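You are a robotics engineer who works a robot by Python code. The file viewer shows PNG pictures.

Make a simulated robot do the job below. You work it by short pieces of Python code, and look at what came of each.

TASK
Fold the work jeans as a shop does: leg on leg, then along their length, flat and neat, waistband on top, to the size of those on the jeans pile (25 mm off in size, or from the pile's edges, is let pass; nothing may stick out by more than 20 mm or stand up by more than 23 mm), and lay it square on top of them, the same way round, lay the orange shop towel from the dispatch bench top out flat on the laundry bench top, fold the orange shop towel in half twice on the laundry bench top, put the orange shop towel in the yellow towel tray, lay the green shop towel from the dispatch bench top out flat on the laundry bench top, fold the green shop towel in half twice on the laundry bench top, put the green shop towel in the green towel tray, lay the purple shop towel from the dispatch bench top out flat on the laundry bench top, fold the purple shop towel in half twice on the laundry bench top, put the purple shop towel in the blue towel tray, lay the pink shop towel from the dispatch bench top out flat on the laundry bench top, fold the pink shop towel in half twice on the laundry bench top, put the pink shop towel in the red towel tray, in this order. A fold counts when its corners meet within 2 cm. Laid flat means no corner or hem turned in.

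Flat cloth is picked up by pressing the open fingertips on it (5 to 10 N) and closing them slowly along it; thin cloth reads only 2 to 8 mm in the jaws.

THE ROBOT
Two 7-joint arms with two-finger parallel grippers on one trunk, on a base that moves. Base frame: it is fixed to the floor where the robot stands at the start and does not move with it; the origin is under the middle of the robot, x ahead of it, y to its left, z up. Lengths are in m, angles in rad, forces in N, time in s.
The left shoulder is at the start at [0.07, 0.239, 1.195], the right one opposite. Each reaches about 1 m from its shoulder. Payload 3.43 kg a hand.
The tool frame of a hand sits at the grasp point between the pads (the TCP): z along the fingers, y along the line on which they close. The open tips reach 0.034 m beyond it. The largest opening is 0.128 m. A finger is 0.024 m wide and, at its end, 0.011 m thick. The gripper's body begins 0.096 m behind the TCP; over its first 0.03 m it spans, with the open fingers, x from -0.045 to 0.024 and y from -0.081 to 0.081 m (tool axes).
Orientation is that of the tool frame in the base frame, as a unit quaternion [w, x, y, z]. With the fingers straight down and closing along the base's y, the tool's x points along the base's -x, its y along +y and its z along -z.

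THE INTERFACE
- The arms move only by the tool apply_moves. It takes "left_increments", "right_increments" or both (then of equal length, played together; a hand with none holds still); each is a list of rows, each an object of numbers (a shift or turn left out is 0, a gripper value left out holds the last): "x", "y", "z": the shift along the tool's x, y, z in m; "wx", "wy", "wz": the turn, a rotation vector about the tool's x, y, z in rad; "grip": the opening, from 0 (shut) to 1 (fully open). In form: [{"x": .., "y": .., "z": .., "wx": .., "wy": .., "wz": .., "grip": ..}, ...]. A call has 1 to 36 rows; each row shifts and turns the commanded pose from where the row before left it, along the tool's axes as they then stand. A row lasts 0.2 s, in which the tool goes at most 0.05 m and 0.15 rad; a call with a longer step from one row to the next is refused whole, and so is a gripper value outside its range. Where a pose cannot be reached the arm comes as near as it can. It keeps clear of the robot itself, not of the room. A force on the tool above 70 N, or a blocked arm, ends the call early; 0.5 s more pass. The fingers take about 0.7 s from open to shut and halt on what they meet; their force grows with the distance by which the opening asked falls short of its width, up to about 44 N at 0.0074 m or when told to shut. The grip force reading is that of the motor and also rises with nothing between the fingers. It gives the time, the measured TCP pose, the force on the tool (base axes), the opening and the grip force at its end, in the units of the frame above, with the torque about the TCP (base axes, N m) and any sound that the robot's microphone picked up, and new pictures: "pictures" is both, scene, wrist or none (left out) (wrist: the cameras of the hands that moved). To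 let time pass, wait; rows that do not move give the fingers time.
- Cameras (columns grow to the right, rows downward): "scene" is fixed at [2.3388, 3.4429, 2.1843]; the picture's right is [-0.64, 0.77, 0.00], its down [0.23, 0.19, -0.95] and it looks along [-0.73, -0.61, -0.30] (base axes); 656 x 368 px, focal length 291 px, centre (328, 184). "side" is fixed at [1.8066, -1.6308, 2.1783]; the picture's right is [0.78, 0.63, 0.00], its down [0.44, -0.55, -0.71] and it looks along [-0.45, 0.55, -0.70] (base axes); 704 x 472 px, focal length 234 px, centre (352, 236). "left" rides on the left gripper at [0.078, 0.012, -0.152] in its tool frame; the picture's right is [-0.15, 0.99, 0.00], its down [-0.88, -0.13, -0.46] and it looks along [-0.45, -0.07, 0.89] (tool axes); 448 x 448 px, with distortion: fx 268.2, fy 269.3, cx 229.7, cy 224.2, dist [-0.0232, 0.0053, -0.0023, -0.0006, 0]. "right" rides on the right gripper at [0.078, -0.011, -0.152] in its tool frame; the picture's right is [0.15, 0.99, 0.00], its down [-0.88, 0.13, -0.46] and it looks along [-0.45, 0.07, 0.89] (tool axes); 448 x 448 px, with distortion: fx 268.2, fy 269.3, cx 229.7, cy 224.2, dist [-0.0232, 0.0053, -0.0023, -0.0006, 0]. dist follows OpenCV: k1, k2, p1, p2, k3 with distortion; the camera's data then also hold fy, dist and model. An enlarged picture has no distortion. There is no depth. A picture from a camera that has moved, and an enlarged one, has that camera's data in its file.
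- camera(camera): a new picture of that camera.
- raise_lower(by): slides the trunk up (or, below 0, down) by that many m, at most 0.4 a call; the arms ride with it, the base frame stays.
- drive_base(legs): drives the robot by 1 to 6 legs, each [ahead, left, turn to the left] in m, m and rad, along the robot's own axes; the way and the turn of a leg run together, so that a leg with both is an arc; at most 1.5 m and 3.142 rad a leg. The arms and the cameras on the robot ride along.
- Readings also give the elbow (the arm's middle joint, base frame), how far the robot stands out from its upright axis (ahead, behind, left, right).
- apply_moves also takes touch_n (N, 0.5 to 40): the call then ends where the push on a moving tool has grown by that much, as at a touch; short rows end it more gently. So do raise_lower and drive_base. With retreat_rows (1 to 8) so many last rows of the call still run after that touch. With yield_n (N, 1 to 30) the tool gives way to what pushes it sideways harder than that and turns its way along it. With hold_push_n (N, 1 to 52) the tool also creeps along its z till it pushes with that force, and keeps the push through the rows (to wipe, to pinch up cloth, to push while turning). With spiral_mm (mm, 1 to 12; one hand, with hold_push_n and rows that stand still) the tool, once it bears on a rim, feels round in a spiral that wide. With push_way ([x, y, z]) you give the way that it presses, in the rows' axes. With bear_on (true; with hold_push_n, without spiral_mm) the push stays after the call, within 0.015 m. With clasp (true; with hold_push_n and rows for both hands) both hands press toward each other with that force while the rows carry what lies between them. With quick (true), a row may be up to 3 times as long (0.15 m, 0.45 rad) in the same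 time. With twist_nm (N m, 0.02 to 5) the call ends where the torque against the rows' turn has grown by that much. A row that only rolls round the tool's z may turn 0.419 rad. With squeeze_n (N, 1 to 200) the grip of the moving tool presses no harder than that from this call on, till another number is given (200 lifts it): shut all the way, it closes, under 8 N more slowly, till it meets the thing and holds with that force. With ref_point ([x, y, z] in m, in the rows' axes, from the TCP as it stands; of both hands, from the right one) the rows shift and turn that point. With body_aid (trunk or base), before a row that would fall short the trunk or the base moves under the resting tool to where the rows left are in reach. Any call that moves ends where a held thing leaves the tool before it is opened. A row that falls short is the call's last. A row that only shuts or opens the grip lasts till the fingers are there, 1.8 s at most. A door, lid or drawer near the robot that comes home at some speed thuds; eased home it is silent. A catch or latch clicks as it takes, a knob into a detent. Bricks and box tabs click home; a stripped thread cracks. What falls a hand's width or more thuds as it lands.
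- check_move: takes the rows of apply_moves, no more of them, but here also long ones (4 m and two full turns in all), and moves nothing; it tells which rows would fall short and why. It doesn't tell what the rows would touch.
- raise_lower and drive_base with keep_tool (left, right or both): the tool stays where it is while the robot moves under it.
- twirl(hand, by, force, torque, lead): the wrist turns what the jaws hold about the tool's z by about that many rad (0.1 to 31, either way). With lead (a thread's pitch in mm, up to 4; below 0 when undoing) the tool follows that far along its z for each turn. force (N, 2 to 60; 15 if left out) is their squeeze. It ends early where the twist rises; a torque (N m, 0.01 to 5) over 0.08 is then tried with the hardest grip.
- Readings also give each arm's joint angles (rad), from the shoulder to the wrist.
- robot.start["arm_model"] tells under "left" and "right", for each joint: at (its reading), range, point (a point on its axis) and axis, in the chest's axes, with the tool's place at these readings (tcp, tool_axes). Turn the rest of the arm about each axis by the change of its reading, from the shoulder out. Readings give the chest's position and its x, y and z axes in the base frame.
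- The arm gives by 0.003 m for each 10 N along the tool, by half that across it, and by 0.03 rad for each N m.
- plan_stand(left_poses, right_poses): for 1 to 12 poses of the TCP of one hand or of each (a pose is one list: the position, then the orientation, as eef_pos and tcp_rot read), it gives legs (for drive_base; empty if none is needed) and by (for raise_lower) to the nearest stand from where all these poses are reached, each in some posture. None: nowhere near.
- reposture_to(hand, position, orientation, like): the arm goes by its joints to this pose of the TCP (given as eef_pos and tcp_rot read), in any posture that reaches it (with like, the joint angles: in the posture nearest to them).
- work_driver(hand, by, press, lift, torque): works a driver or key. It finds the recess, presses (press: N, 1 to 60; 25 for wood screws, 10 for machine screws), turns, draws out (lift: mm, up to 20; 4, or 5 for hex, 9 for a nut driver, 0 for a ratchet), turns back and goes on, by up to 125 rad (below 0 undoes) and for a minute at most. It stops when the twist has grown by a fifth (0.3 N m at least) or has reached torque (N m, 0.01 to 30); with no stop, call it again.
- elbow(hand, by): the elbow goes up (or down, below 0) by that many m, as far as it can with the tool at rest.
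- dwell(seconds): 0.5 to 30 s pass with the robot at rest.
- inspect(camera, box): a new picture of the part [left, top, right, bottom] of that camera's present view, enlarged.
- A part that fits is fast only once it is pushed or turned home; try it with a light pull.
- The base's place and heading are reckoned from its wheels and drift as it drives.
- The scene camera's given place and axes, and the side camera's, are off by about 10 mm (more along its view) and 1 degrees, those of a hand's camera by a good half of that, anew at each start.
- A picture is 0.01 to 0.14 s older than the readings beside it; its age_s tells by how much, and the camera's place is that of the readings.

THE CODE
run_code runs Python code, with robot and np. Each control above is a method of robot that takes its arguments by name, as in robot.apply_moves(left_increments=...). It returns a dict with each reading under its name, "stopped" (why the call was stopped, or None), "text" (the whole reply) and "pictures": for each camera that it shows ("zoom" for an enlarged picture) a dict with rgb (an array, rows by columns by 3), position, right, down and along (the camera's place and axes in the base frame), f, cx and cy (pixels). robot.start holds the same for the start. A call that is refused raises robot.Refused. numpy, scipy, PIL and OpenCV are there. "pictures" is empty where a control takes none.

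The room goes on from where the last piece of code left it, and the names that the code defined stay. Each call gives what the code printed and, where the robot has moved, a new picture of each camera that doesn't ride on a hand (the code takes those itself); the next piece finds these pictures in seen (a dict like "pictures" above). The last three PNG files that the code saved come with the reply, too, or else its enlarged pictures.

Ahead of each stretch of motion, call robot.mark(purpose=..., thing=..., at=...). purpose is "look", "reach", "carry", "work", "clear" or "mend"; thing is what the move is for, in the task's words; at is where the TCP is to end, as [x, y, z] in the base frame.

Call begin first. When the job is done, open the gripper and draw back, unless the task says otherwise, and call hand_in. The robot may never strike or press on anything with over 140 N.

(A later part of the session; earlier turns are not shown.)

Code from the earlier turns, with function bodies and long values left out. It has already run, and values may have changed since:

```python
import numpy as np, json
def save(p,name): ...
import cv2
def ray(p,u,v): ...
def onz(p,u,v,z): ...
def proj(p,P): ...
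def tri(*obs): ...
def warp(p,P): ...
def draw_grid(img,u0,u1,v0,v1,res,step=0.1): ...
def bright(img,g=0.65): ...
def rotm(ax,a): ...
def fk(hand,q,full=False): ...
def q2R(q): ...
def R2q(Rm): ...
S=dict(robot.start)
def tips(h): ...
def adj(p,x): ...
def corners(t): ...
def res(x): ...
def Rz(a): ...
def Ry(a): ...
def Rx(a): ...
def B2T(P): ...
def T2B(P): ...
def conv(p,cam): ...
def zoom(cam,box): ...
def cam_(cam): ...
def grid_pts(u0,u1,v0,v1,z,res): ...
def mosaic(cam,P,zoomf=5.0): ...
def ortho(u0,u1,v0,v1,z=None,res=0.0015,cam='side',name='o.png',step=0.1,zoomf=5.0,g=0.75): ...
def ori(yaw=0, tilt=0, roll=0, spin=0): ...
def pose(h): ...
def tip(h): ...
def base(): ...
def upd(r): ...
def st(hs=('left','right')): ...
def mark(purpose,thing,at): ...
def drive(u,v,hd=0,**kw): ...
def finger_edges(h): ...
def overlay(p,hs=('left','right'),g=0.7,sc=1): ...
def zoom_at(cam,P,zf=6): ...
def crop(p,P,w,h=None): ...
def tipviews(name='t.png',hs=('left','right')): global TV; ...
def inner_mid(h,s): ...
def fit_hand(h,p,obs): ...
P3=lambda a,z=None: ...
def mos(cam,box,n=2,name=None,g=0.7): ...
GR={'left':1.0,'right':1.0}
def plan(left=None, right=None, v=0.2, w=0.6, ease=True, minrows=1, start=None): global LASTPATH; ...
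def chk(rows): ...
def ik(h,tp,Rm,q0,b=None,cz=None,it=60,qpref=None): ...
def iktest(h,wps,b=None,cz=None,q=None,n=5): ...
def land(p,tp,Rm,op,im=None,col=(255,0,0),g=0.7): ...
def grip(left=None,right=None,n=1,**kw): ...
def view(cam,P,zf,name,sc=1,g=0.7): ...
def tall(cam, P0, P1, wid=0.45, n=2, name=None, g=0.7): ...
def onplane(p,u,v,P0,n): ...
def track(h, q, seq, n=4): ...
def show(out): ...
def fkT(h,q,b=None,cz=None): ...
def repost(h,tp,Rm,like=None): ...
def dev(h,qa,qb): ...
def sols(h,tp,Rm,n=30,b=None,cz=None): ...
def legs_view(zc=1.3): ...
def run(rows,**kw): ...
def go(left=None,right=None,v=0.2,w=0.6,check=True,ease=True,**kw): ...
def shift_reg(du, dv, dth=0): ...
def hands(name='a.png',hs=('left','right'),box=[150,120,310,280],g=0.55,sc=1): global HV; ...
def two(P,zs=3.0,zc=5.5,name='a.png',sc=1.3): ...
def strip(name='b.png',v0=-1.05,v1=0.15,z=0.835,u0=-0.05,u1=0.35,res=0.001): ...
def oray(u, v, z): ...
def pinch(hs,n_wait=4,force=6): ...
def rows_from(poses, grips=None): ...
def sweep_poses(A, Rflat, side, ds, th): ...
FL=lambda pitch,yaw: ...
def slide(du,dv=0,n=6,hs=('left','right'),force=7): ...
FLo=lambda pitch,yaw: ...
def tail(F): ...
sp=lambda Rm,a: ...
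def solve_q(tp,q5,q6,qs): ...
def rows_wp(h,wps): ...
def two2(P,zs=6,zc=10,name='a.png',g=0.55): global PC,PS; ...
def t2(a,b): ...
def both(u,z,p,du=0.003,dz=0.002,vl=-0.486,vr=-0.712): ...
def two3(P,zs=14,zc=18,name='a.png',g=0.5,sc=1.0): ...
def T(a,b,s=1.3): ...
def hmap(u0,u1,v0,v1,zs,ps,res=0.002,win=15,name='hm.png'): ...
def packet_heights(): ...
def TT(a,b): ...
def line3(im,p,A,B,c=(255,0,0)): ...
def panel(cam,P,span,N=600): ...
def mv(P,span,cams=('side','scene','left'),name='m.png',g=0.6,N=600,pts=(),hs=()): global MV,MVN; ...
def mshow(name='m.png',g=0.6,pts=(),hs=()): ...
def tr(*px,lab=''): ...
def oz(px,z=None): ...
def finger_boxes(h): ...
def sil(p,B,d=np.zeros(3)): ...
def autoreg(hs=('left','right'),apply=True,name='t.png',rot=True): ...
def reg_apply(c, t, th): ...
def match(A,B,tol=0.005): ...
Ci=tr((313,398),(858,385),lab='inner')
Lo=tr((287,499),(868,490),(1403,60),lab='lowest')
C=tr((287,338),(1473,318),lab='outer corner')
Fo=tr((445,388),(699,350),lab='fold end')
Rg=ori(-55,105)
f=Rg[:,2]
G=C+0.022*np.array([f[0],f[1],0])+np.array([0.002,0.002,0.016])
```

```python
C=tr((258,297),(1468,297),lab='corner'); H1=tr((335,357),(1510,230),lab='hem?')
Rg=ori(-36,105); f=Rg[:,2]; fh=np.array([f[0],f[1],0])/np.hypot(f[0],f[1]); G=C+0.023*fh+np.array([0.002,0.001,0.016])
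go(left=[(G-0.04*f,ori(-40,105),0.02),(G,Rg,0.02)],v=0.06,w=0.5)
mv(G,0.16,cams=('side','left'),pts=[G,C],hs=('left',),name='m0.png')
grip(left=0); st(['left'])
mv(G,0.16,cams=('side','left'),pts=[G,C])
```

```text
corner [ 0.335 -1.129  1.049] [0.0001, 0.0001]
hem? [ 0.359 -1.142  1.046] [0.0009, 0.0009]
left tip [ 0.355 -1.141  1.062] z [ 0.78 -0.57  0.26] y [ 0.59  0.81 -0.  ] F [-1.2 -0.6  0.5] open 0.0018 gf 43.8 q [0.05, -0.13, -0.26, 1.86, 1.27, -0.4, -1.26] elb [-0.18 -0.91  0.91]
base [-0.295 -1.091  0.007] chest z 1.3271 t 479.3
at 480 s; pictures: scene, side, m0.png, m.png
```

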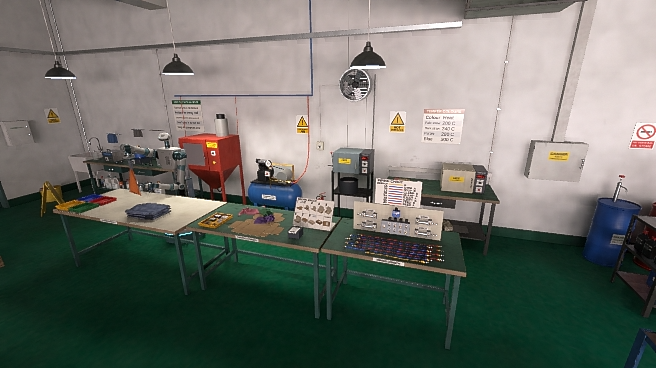

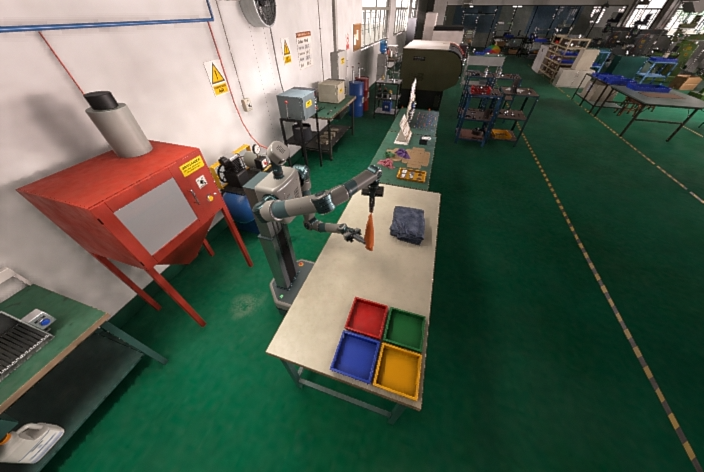

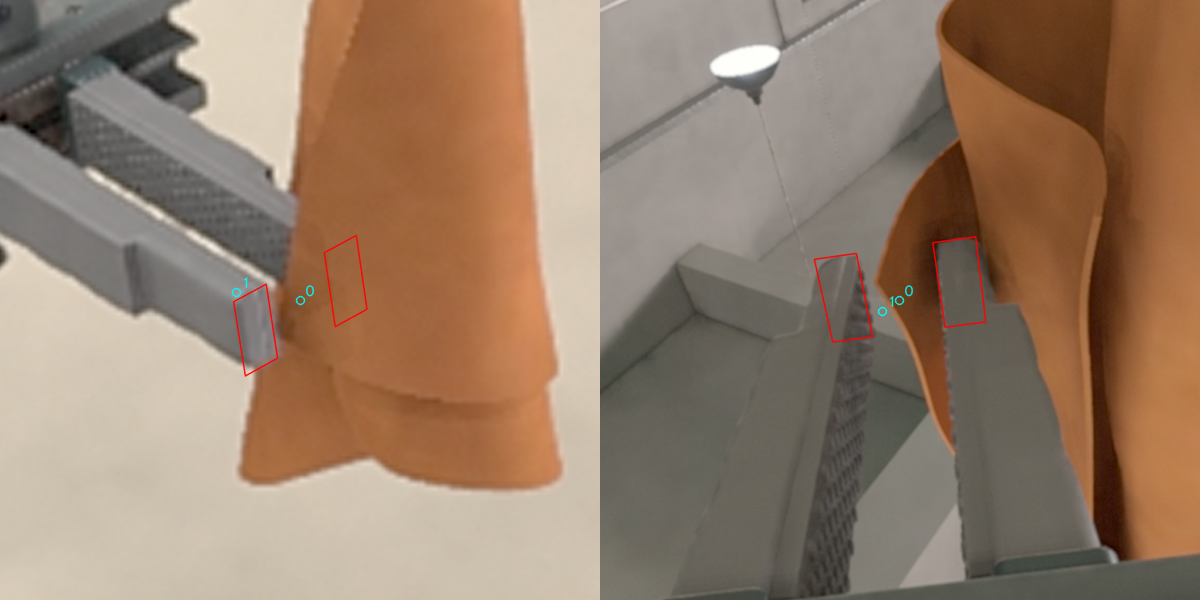

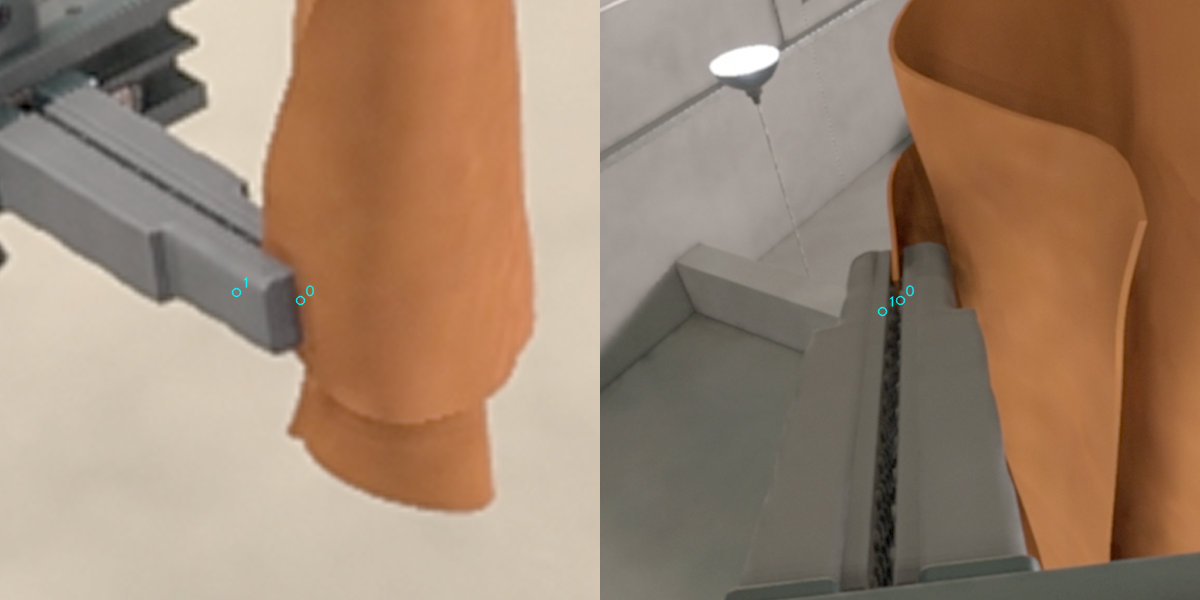

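```python
mark('work','orange shop towel',(0.36,-1.11,1.19))
rows=plan(right=[((0.368,-1.09,1.262),ori(88,0,0,-150),None),((0.372,-1.13,1.25),ori(88,0,0,-95),None),((0.368,-1.185,1.215),ori(88,3,0,-35),None),((0.36,-1.22,1.17),ori(90,8,0,0),None)],
          left=[((0.31,-1.125,1.065),ori(-45,98),None),((0.29,-1.085,1.085),ori(-60,80),None),((0.33,-1.025,1.12),ori(-78,48),None),((0.36,-0.998,1.17),ori(-90,12),None)],v=0.15,w=0.72)
c=chk(rows)['text']; print(c)
if c.startswith('every'):
    run(rows); st()
    mv((0.36,-1.11,1.05),0.45,cams=('side','scene'))
```

```text
every row is in reach
left tip [ 0.358 -0.997  1.171] z [ 0.   -0.2  -0.98] y [ 1.    0.01 -0.  ] F [ 0.8 -0.4  0.5] open 0.0018 gf 44.0 q [1.44, 0.42, -1.04, 1.54, 1.52, -1.86, -0.49] elb [ 0.17 -0.7   1.29]
right tip [ 0.36  -1.218  1.169] z [ 0.    0.14 -0.99] y [-1.  0. -0.] F [0.5 0.1 0. ] open 0.0023 gf 44.1 q [2.15, 0.43, -2.23, 1.55, -0.91, 1.13, 2.38] elb [ 0.12 -1.48  1.53]
base [-0.295 -1.091  0.007] chest z 1.3286 t 486.5
at 487 s; pictures: scene, side, m.png
```

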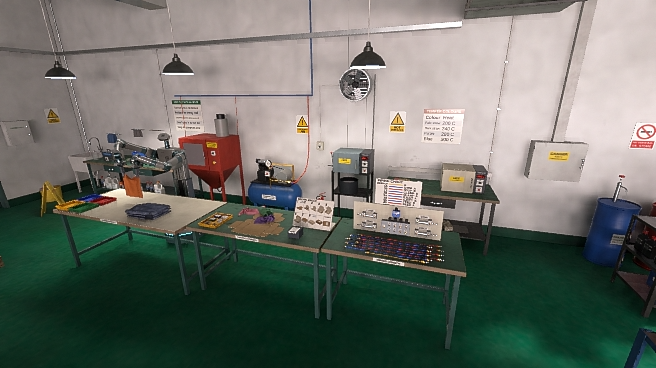

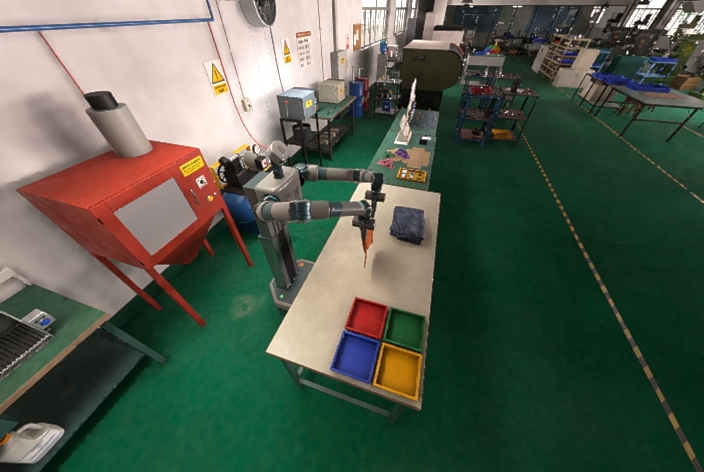

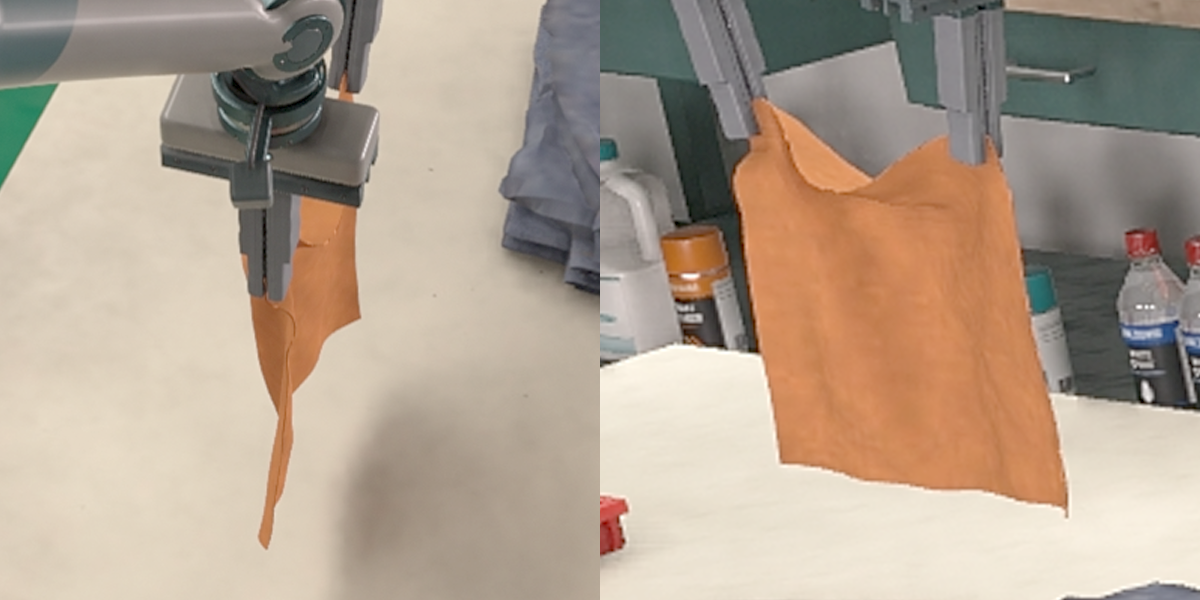

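```python
a=tr((265,548),(780,462)); b_=tr((359,318),(1067,515)); print(np.linalg.norm(a-b_))
def RL(p,inw): return FL(p,0)@Ry(-np.radians(inw))
def LL(p,inw): return FLo(p,0)@Ry(-np.radians(inw))
print(np.round(RL(60,20)[:,2],2),np.round(LL(60,20)[:,2],2))
def laypath(pr,ir,pl=45,il=5,w=0.245,vc=-1.11,uf=0.15):
    P=[(0.45,1.13,0.15),(0.455,1.075,0.3),(0.39,1.0,0.6),(0.28,0.90,0.9),(uf+0.04,0.85,1),(uf,0.836,1)]
    return [((u,vc+w/2,z),LL(90+(pl-90)*s,10+(il-10)*s),None) for u,z,s in P],[((u,vc-w/2,z),RL(90+(pr-90)*s,8+(ir-8)*s),None) for u,z,s in P]
for pr,ir in [(45,0),(45,10),(45,20),(35,0),(35,15),(55,10),(60,0),(65,0),(65,10),(70,0)]:
    L_,R_=laypath(pr,ir); print(pr,ir,chk(plan(left=L_,right=R_,v=0.16))['text'][:170])
```

```text
[ 0.378 -1.244  0.915] [0.0046, 0.0046]
 [ 0.378 -0.967  0.898] [0.0026, 0.0026]
0.27776591270516143
[ 0.47  0.34 -0.81] [ 0.47 -0.34 -0.81]
45 0 right hand would fall short: row 14, 15, 16, 17, 18 (row 14: joint 5, 7 at its end (1 is at the shoulder); short by 0.01 m and 0.017 rad; another posture of the arm reach
45 10 right hand would fall short: row 15, 16, 17, 18 (row 15: joint 5, 7 at its end (1 is at the shoulder); short by 0.032 m and 0.035 rad; another posture of the arm reaches 
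45 20 every row is in reach
35 0 right hand would fall short: row 13, 14, 15, 16, 17, 18 (row 13: joint 5, 7 at its end (1 is at the shoulder); short by 0.03 m and 0.07 rad; another posture of the arm re
35 15 right hand would fall short: row 13, 14, 15, 16, 17, 18, 19 (row 13: joint 5, 7 at its end (1 is at the shoulder); short by 0.021 m and 0.052 rad; another posture of the 
55 10 right hand would fall short: row 17, 18, 19 (row 17: joint 5, 7 at its end (1 is at the shoulder); short by 0.016 m and 0.017 rad; another posture of the arm reaches the 
60 0 right hand would fall short: row 18, 19 (row 18: joint 5, 7 at its end (1 is at the shoulder); short by 0.012 m and 0.017 rad; another posture of the arm reaches the last
65 0 every row is in reach
65 10 every row is in reach
70 0 every row is in reach
at 488 s; pictures: scene, side
```

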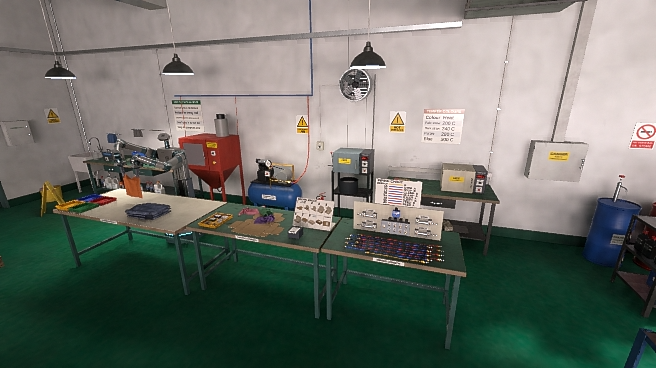

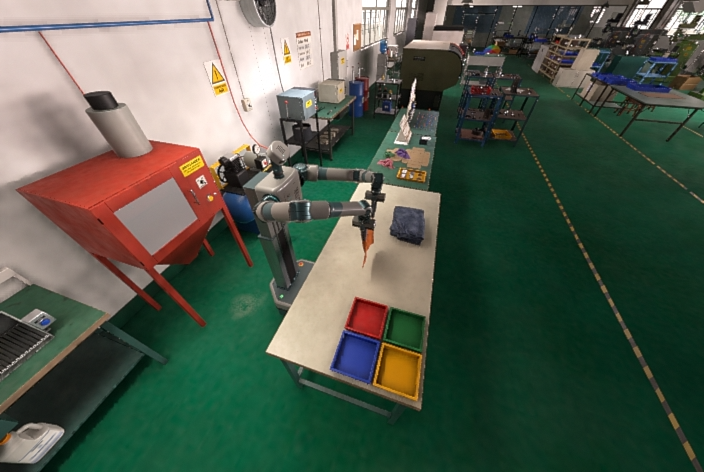

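```python
def laypath(pr,ir,pl=45,il=5,w=0.25,vc=-1.11,uf=0.15,p0=90):
    P=[(0.44,1.14,0.15),(0.465,1.115,0.22),(0.445,1.07,0.32),(0.385,0.995,0.6),(0.28,0.90,0.9),(uf+0.04,0.85,1),(uf,0.836,1)]
    return [((u,vc+w/2,z+0.002*s),LL(p0+(pl-p0)*s,10+(il-10)*s),None) for u,z,s in P],[((u,vc-w/2,z-0.002*s),RL(p0+(pr-p0)*s,8+(ir-8)*s),None) for u,z,s in P]
mark('carry','orange shop towel',(0.15,-1.11,0.865))
L_,R_=laypath(65,3); go(left=L_,right=R_,v=0.15)
st()
mv((0.27,-1.11,0.83),0.42,cams=('side','scene'),name='m0.png')
hands('h.png',box=[100,60,360,320],g=0.6,sc=1.4)
```

```text
left tip [ 0.149 -0.984  0.839] z [ 0.7  -0.09 -0.71] y [ 0.71 -0.    0.71] F [ 0.4 -0.8  0.2] open 0.0018 gf 44.0 q [0.64, 0.63, -1.66, 2.35, -0.21, -1.63, 0.03] elb [-0.02 -0.62  1.03]
right tip [ 0.15  -1.233  0.836] z [ 0.42  0.05 -0.91] y [-0.91 -0.   -0.42] F [-0.1  0.  -0.2] open 0.0023 gf 44.1 q [0.56, 0.7, -1.25, 2.35, -2.8, 1.65, 2.93] elb [-0.03 -1.58  1.04]
base [-0.295 -1.091  0.007] chest z 1.3257 t 492.8
at 493 s; pictures: scene, side, m0.png, h.png
```

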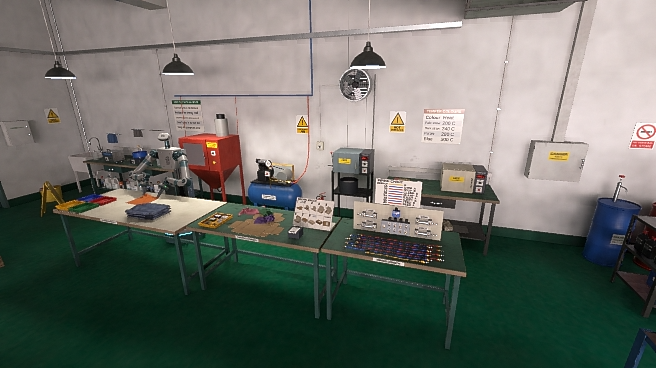

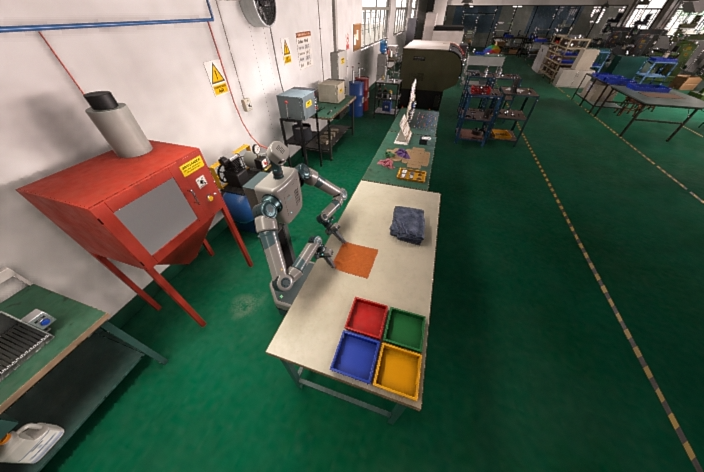

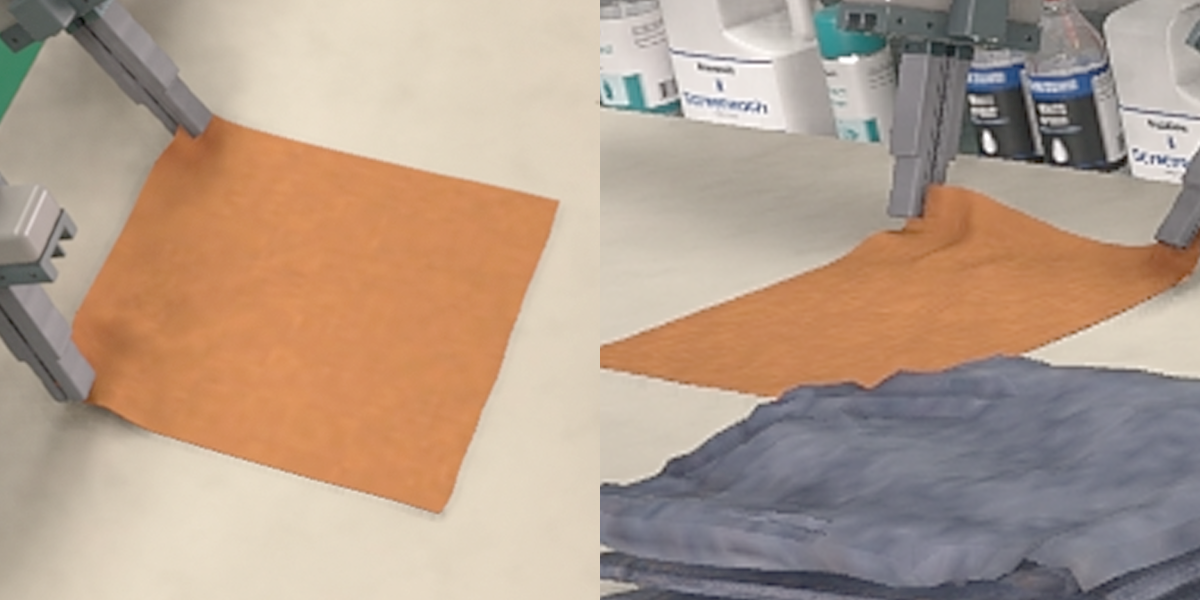

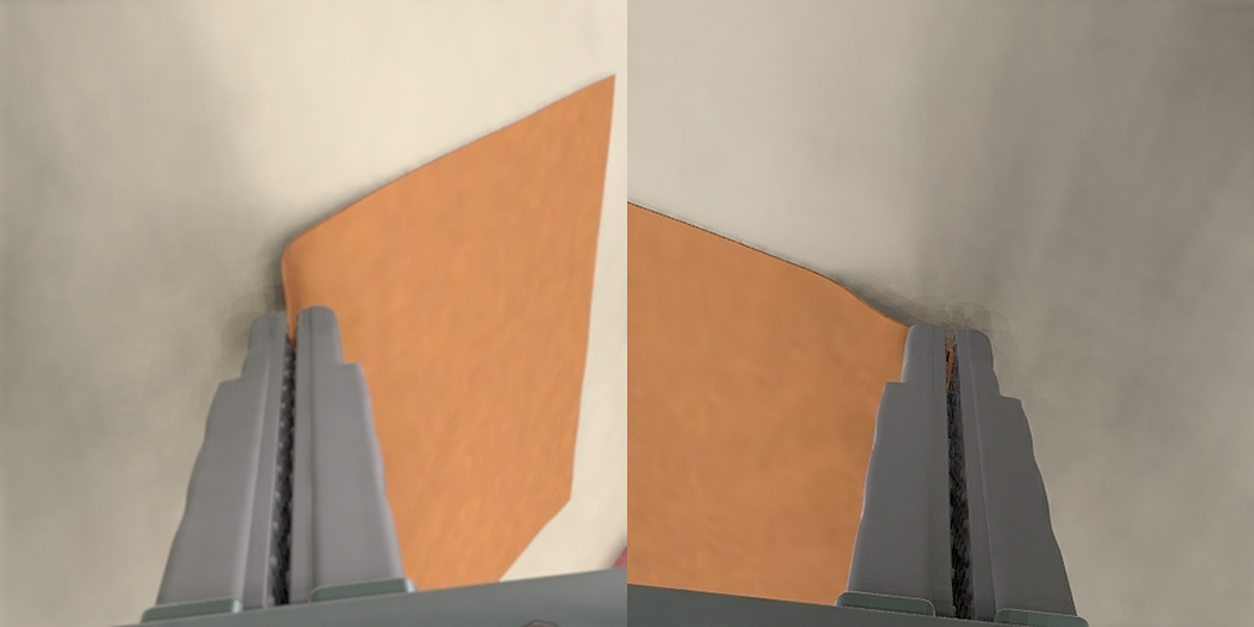

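```python
mark('clear','orange shop towel',(0.15,-1.27,0.95))
rows=plan(left=[((0.151,-0.983,0.841),None,0.018),((0.125,-0.978,0.856),LL(47,5),0.03),((0.15,-0.96,0.93),LL(58,3),0.04)],
          right=[((0.15,-1.235,0.836),None,0.02),((0.135,-1.262,0.85),RL(68,5),0.03),((0.16,-1.27,0.93),RL(75,8),0.04)],v=[0.05,0.09,0.15])
c=chk(rows)['text']; print(c)
if c.startswith('every'):
    run(rows); st()
    ortho(0.05,0.5,-1.33,-0.9,z=0.821,res=0.0006,name='o.png',step=0.05)
    mv((0.27,-1.11,0.83),0.42,cams=('scene','left','right'))
```

```text
left hand would fall short: row 6, 7 (row 6: joint 4 at its end (1 is at the shoulder); short by 0.021 m and 0.035 rad; the last pose is in reach with the trunk moved by 0.05 m; with body_aid the robot looks for a place from which the rows are in reach)
at 493 s; pictures: scene, side
```

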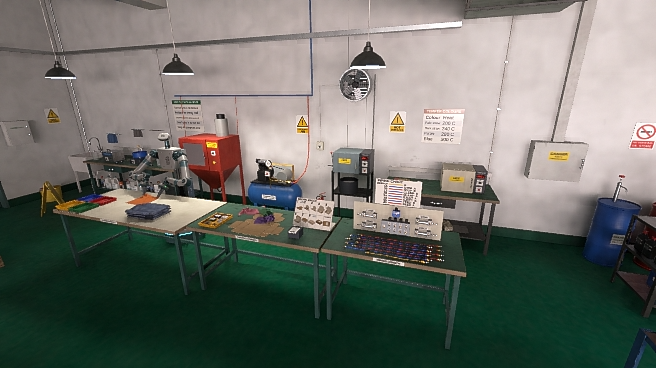

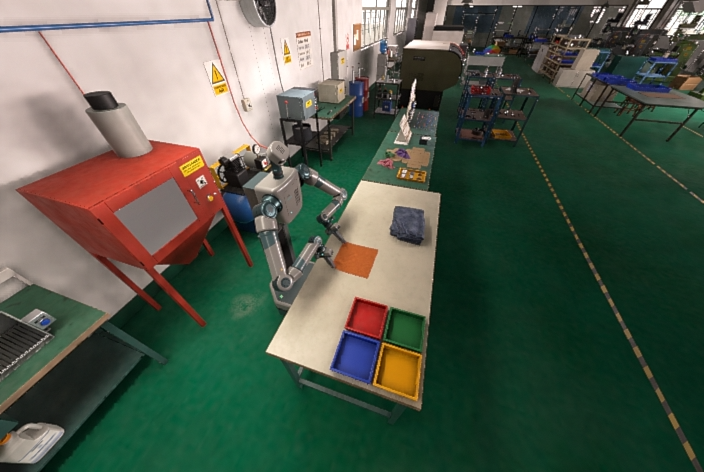

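```python
rows=plan(left=[((0.151,-0.983,0.841),None,0.018),((0.132,-0.965,0.854),LL(50,5),0.03),((0.15,-0.945,0.885),LL(60,5),0.04),((0.24,-0.945,0.94),LL(72,5),0.04)],
          right=[((0.15,-1.235,0.836),None,0.02),((0.137,-1.262,0.85),RL(68,5),0.03),((0.155,-1.275,0.885),RL(73,8),0.04),((0.24,-1.275,0.94),RL(78,8),0.04)],v=[0.05,0.09,0.12,0.16])
c=chk(rows)['text']; print(c)
if c.startswith('every'):
    run(rows); st()
    ortho(0.05,0.5,-1.33,-0.9,z=0.821,res=0.0006,name='o.png',step=0.05)
    mv((0.27,-1.11,0.83),0.42,cams=('scene','left','right'))
```

```text
every row is in reach
left tip [ 0.242 -0.946  0.94 ] z [ 0.31 -0.09 -0.95] y [ 0.95 -0.    0.31] F [ 0.7 -0.7 -0.5] open 0.04 gf 0.1 q [1.02, 0.69, -1.28, 2.21, 0.88, -1.61, -0.21] elb [ 0.07 -0.59  1.15]
right tip [ 0.238 -1.279  0.943] z [ 0.2   0.14 -0.97] y [-0.98 -0.   -0.21] F [ 0.2 -0.1  0.3] open 0.0403 gf 0.1 q [0.81, 0.77, -0.95, 2.17, -2.14, 1.67, 2.7] elb [ 0.02 -1.61  1.12]
base [-0.295 -1.091  0.007] chest z 1.3252 t 496.1
at 496 s; pictures: scene, side, o.png, m.png
```

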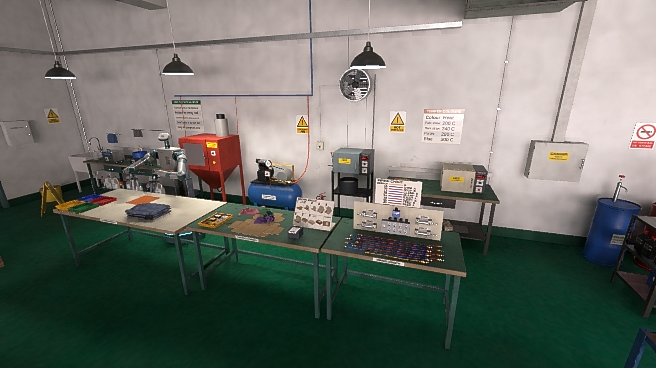

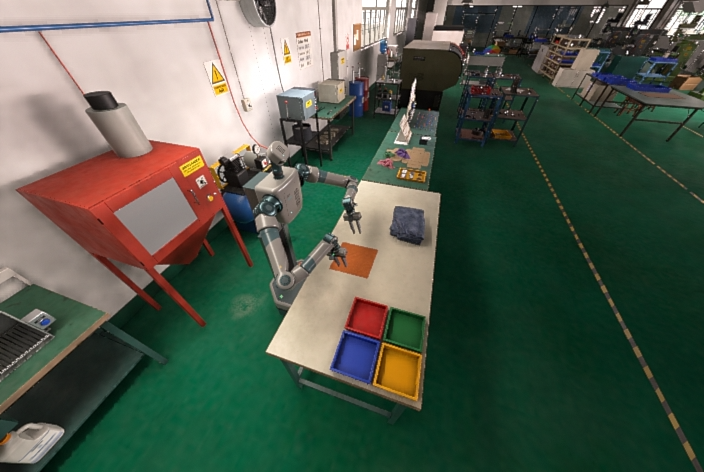

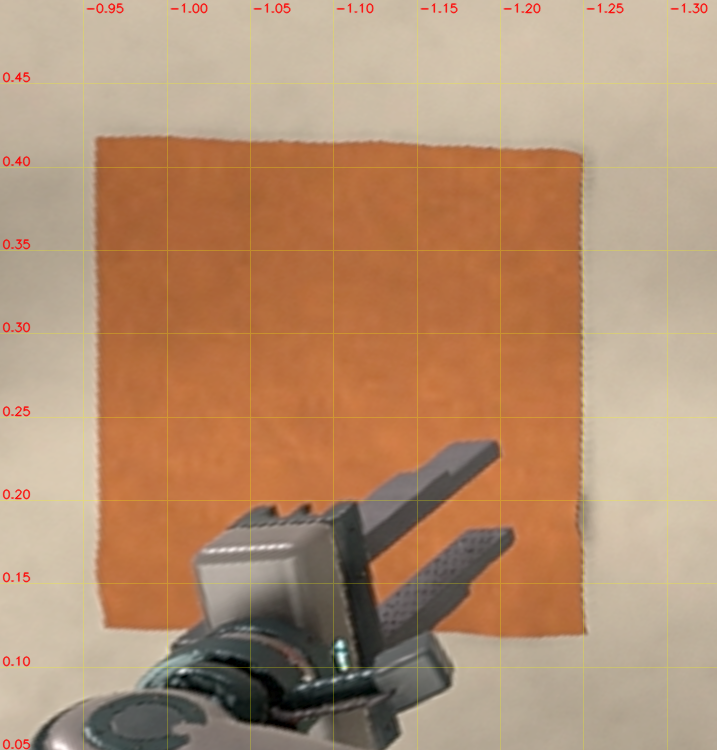

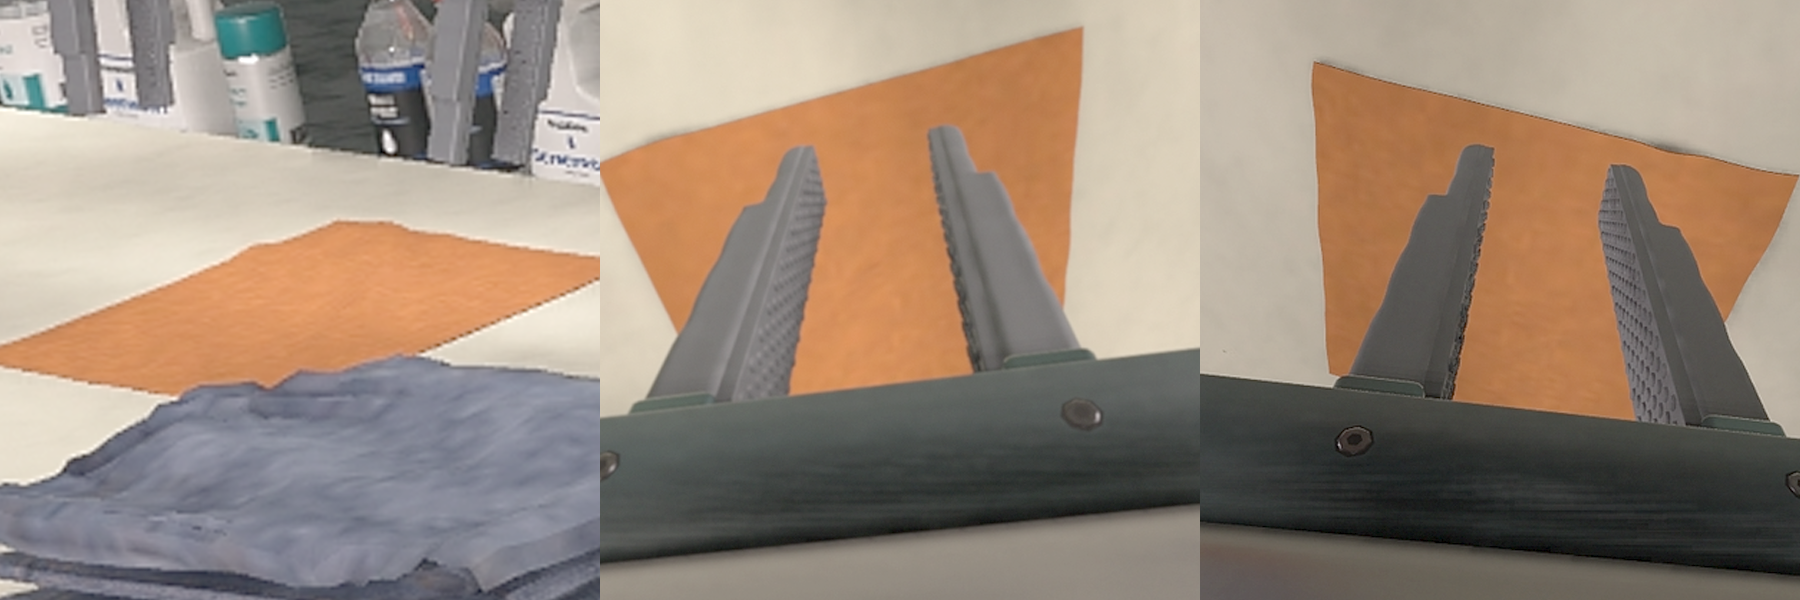

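```python
for n,px in dict(FL_=(1084,28),NL=(601,162),FR=(1314,63),NR=(1797,176)).items(): print(n,np.round(oz(px,0.821),4))
def tmask(rgb,col):
    h=cv2.cvtColor(rgb,cv2.COLOR_RGB2HSV).astype(float); H,Sx,V=h[...,0]*2,h[...,1]/255,h[...,2]
    if col=='orange': return (H>10)&(H<38)&(Sx>0.5)
    if col=='green': return (H>80)&(H<160)&(Sx>0.2)
    if col=='purple': return (H>255)&(H<315)&(Sx>0.2)
    if col=='pink': return ((H>325)|(H<10))&(Sx>0.22)
def quad(col,u0,u1,v0,v1,z=0.821,cam='side',res=0.0005):
    P=grid_pts(u0,u1,v0,v1,z,res); img=mosaic(cam,P,5.0) if cam in('side','scene') else (lambda a:a[0]*a[1][...,None])(warp(cam_(cam),P)).astype(np.uint8)
    m=cv2.morphologyEx(tmask(img,col).astype(np.uint8),cv2.MORPH_OPEN,np.ones((5,5))); X=P[m>0][:,:2]
    return {k:X[np.argsort(X@d)[-6:]].mean(0) for k,d in dict(FL=(1,1),FR=(1,-1),NR=(-1,-1),NL=(-1,1)).items()}
print({k:np.round(x,4) for k,x in quad('orange',0.05,0.5,-1.33,-0.9).items()})
o=autoreg(apply=False)
```

```text
FL_ [ 0.418  -0.9561  0.821 ]
NL [ 0.1281 -0.9618  0.821 ]
FR [ 0.4055 -1.2478  0.821 ]
NR [ 0.1188 -1.2501  0.821 ]
{'FL': array([ 0.4163, -0.9586]), 'FR': array([ 0.4065, -1.2484]), 'NR': array([ 0.1207, -1.2508]), 'NL': array([ 0.1242, -0.9642])}
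left offset [-0.0013  0.0042] score -0.10
right offset [ 0.0244 -0.0222] score -0.02
at 496 s; pictures: t.png
```

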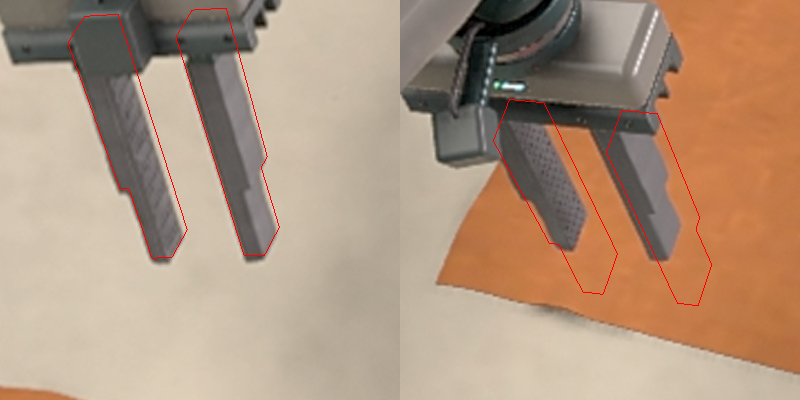

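```python
Q=dict(FL=np.array([0.418,-0.957]),FR=np.array([0.407,-1.248]),NR=np.array([0.119,-1.251]),NL=np.array([0.125,-0.962]))
gl=np.r_[Q['FL']+[-0.026,-0.015],0.826]; gr=np.r_[Q['FR']+[-0.026,0.015],0.826]
appL=[(gl+[-0.02,0.005,0.05],FLo(87,0),0.036),(gl,FLo(90,0),0.036)]; appR=[(gr+[-0.02,-0.005,0.05],FL(87,0),0.036),(gr,FL(90,0),0.036)]
def foldarc(g,e,F,pe=80,H=0.085):
    W=[]
    for s,hh,pp in ((0.08,0.4,0.1),(0.3,0.9,0.4),(0.55,1.0,0.8),(0.8,0.65,1),(0.96,0.22,1),(1,0,1)):
        p=g+(e-g)*s; p[2]=e[2]+H*hh; W.append((p,F(90+(pe-90)*pp,0),None))
    return W
el=np.r_[Q['NL']+[0.042,-0.015],0.831]; er=np.r_[Q['NR']+[0.042,0.015],0.831]
print(chk(plan(left=appL+foldarc(gl,el,FLo),right=appR+foldarc(gr,er,FL),v=0.15))['text'])
mark('reach','orange shop towel',gr+[0,0,0.034])
go(left=appL,right=appR,v=[0.18,0.1])
def slowpinch(hs,force=6,n_wait=3,n=4):
    rows={}
    for h in hs:
        g=np.linspace(GR[h],0,n+1)[1:]
        rows[h]=[dict() for _ in range(n_wait)]+[dict(grip=float(x),x=1e-4*(-1)**i) for i,x in enumerate(g)]+[dict()]
    return run(rows,hold_push_n=force)
t0=S['time']; r=slowpinch(('left','right')); print(S['time']-t0); st()
hands('h.png',box=[150,120,310,280],g=0.6,sc=1.4)
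```

```text
every row is in reach
7.400000000000034
left tip [ 0.391 -0.972  0.821] z [ 0. -0. -1.] y [1. 0. 0.] F [ 0.2 -0.9  5.6] open 0.0 gf 7.3 q [1.08, 0.32, -1.31, 1.2, 1.1, -1.48, -0.74] elb [ 0.14 -0.75  1.14]
right tip [ 0.381 -1.232  0.823] z [ 0. -0. -1.] y [-1.  0. -0.] F [-0.9 -0.9  6. ] open 0.0002 gf 4.9 q [0.96, 0.36, -1.11, 1.28, -2.18, 1.59, 2.36] elb [ 0.12 -1.45  1.1 ]
base [-0.295 -1.091  0.007] chest z 1.3262 t 506.3
at 506 s; pictures: scene, side, h.png
```

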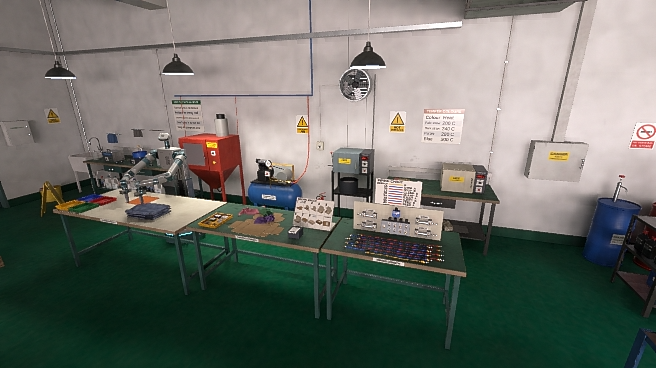

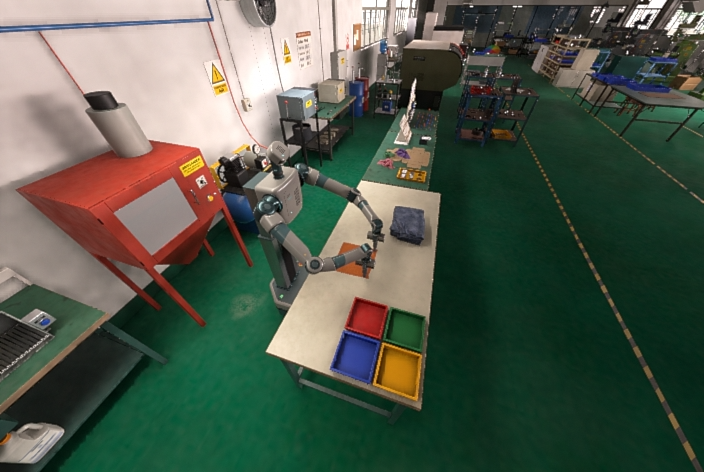

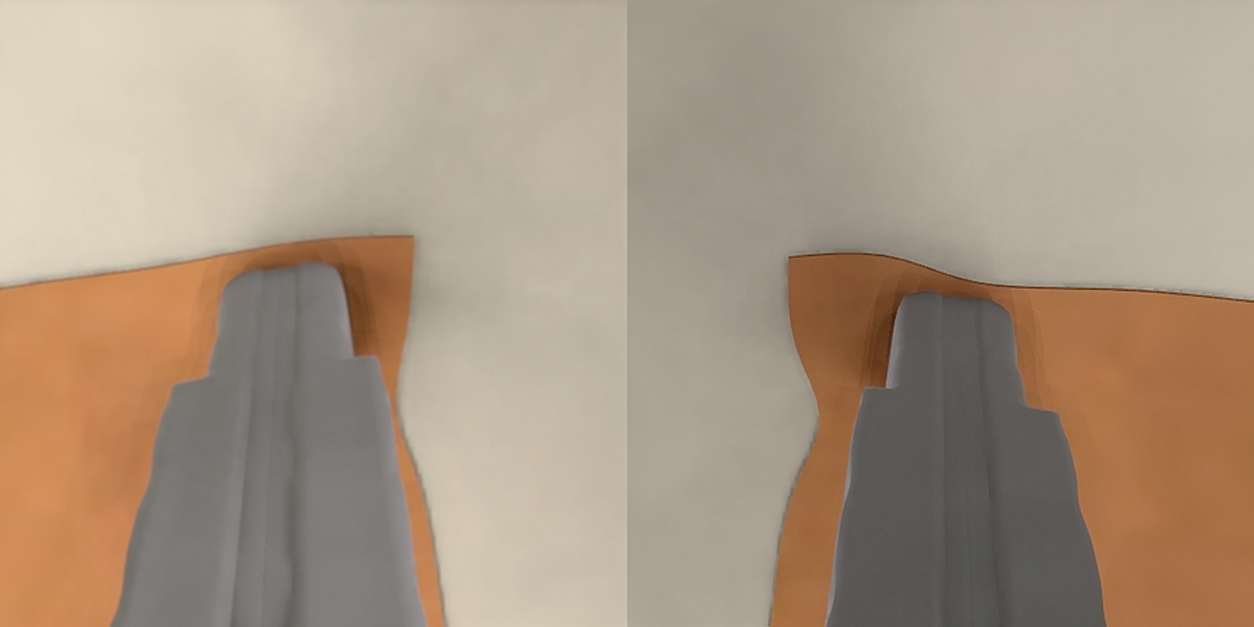

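```python
mark('mend','orange shop towel',gr+[-0.02,0,0.034])
def sweep_setup(h,A,Rflat,d0,th=0.002,n=7,dend=0.004):
    inner=np.array(A['dirn']); side=1 if Rflat[:,1]@inner>0 else -1
    ds=np.linspace(d0,dend,n+1); return sweep_poses(A['p'],Rflat,side,ds,th),ds
def sweep_go(spec,force=8,v=0.12,pre=None,lift=0.012):
    # spec: hand -> (pin point, direction from outer to inner finger, flat orientation, opening, thickness)
    W={};PS_={}
    for h,(p,dirn,Rf,d0,th) in spec.items():
        ps,ds=sweep_setup(h,dict(p=p,dirn=dirn),Rf,d0,th); PS_[h]=(ps,ds)
        W[h]=(pre[h] if pre else [])+[(ps[0][0]+[0,0,lift],ps[0][1],d0),(ps[0][0]+[0,0,0.002],ps[0][1],d0)]
    go(**W,v=v)
    rows={h:[dict() for _ in range(3)]+rows_from(ps,list(ds[1:]))+[dict(grip=0.0)] for h,(ps,ds) in PS_.items()}
    return run(rows,hold_push_n=force)
bb=0.056
pl=np.r_[Q['FL']+[-bb,-0.015],0.8225]; pr_=np.r_[Q['FR']+[-bb,0.015],0.8225]
t0=S['time']
r=sweep_go({'left':(pl,(-1,0,0),FLo(90,0),0.064,0.002),'right':(pr_,(-1,0,0),FL(90,0),0.064,0.002)},pre={h:[(tip(h)+[0,0,0.014],None,0.012)] for h in ('left','right')},v=0.08)
print(S['time']-t0); st()
hands('h.png',box=[130,100,330,300],g=0.6,sc=1.4)
```

```text
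4.199999999999989
left tip [ 0.365 -0.97   0.822] z [-0.13  0.   -0.99] y [ 0.99  0.01 -0.13] F [ 5.5 -0.5  4.4] open 0.0138 gf 42.5 q [1.08, 0.3, -1.29, 1.16, 1.18, -1.58, -0.77] elb [ 0.14 -0.75  1.14]
right tip [ 0.357 -1.233  0.82 ] z [-0.13  0.01 -0.99] y [-0.99  0.    0.13] F [3.1 1.9 8.1] open 0.0026 gf 43.5 q [0.97, 0.35, -1.1, 1.24, -2.09, 1.68, 2.33] elb [ 0.12 -1.45  1.1 ]
base [-0.295 -1.091  0.007] chest z 1.3269 t 510.5
at 511 s; pictures: scene, side, h.png
```

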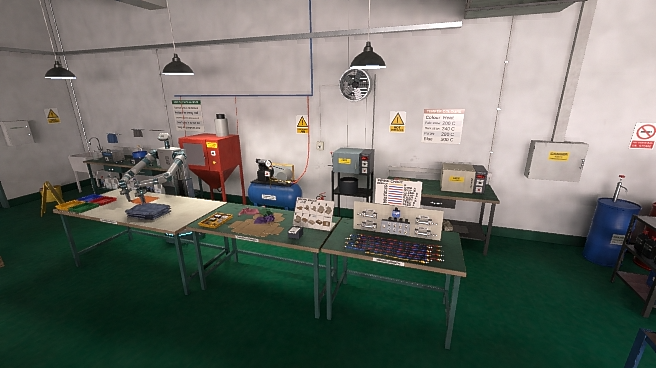

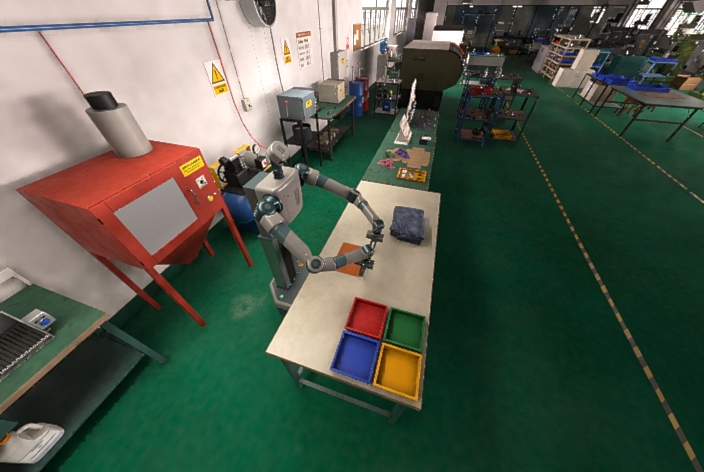

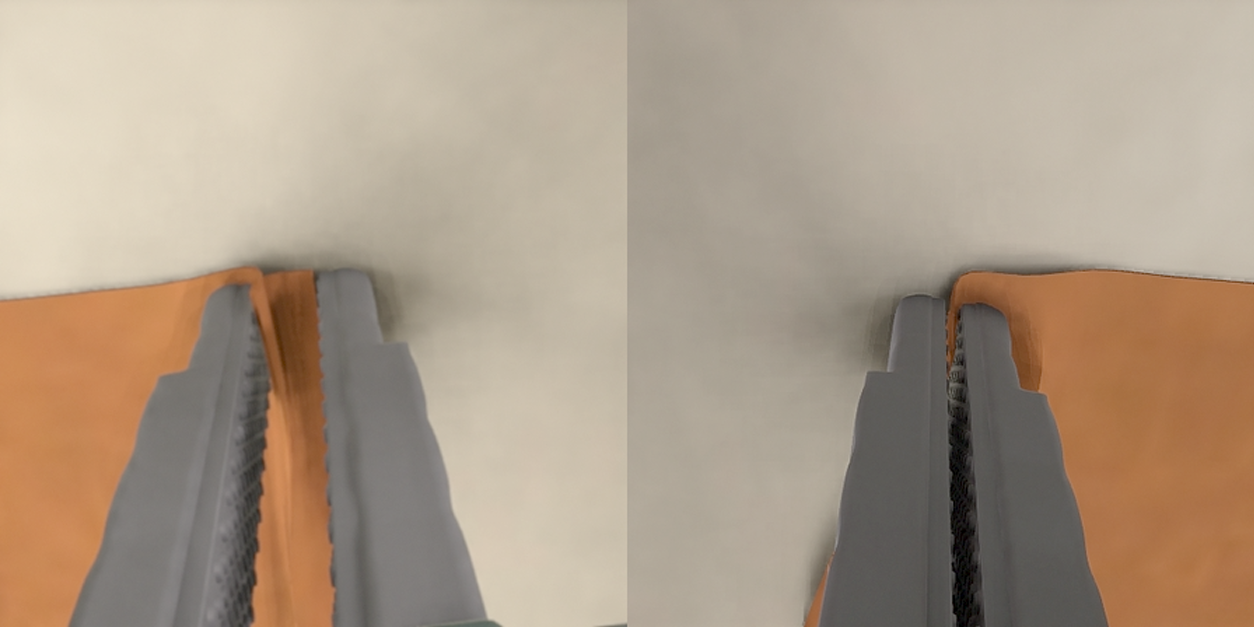

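```python
mv((0.36,-1.11,0.84),0.4,cams=('side','scene'),name='m0.png')
mark('work','orange shop towel',(0.175,-1.235,0.865))
el=np.r_[Q['NL']+[bb,-0.015],0.831]; er=np.r_[Q['NR']+[bb,0.015],0.831]
aL=foldarc(tip('left'),el,FLo,H=0.07); aR=foldarc(tip('right'),er,FL,H=0.07)
go(left=aL[:3],right=aR[:3],v=0.1); st()
mv((0.27,-1.11,0.86),0.4,cams=('side','scene'))
hands('h.png',box=[100,60,360,320],g=0.6,sc=1.4)
```

```text
left tip [ 0.263 -0.974  0.9  ] z [ 0.13 -0.   -0.99] y [ 0.99 -0.01  0.13] F [-0.4 -0.2 -0.8] open 0.003 gf 43.6 q [1.02, 0.53, -1.29, 1.93, 1.0, -1.68, -0.3] elb [ 0.1  -0.66  1.13]
right tip [ 0.255 -1.237  0.9  ] z [ 0.13 -0.   -0.99] y [-0.99 -0.   -0.13] F [ 0.3  0.5 -0.7] open 0.0024 gf 44.3 q [0.87, 0.57, -1.08, 1.99, -2.22, 1.79, 2.74] elb [ 0.07 -1.53  1.1 ]
base [-0.295 -1.091  0.007] chest z 1.3269 t 513.0
at 513 s; pictures: scene, side, m0.png, m.png, h.png
```

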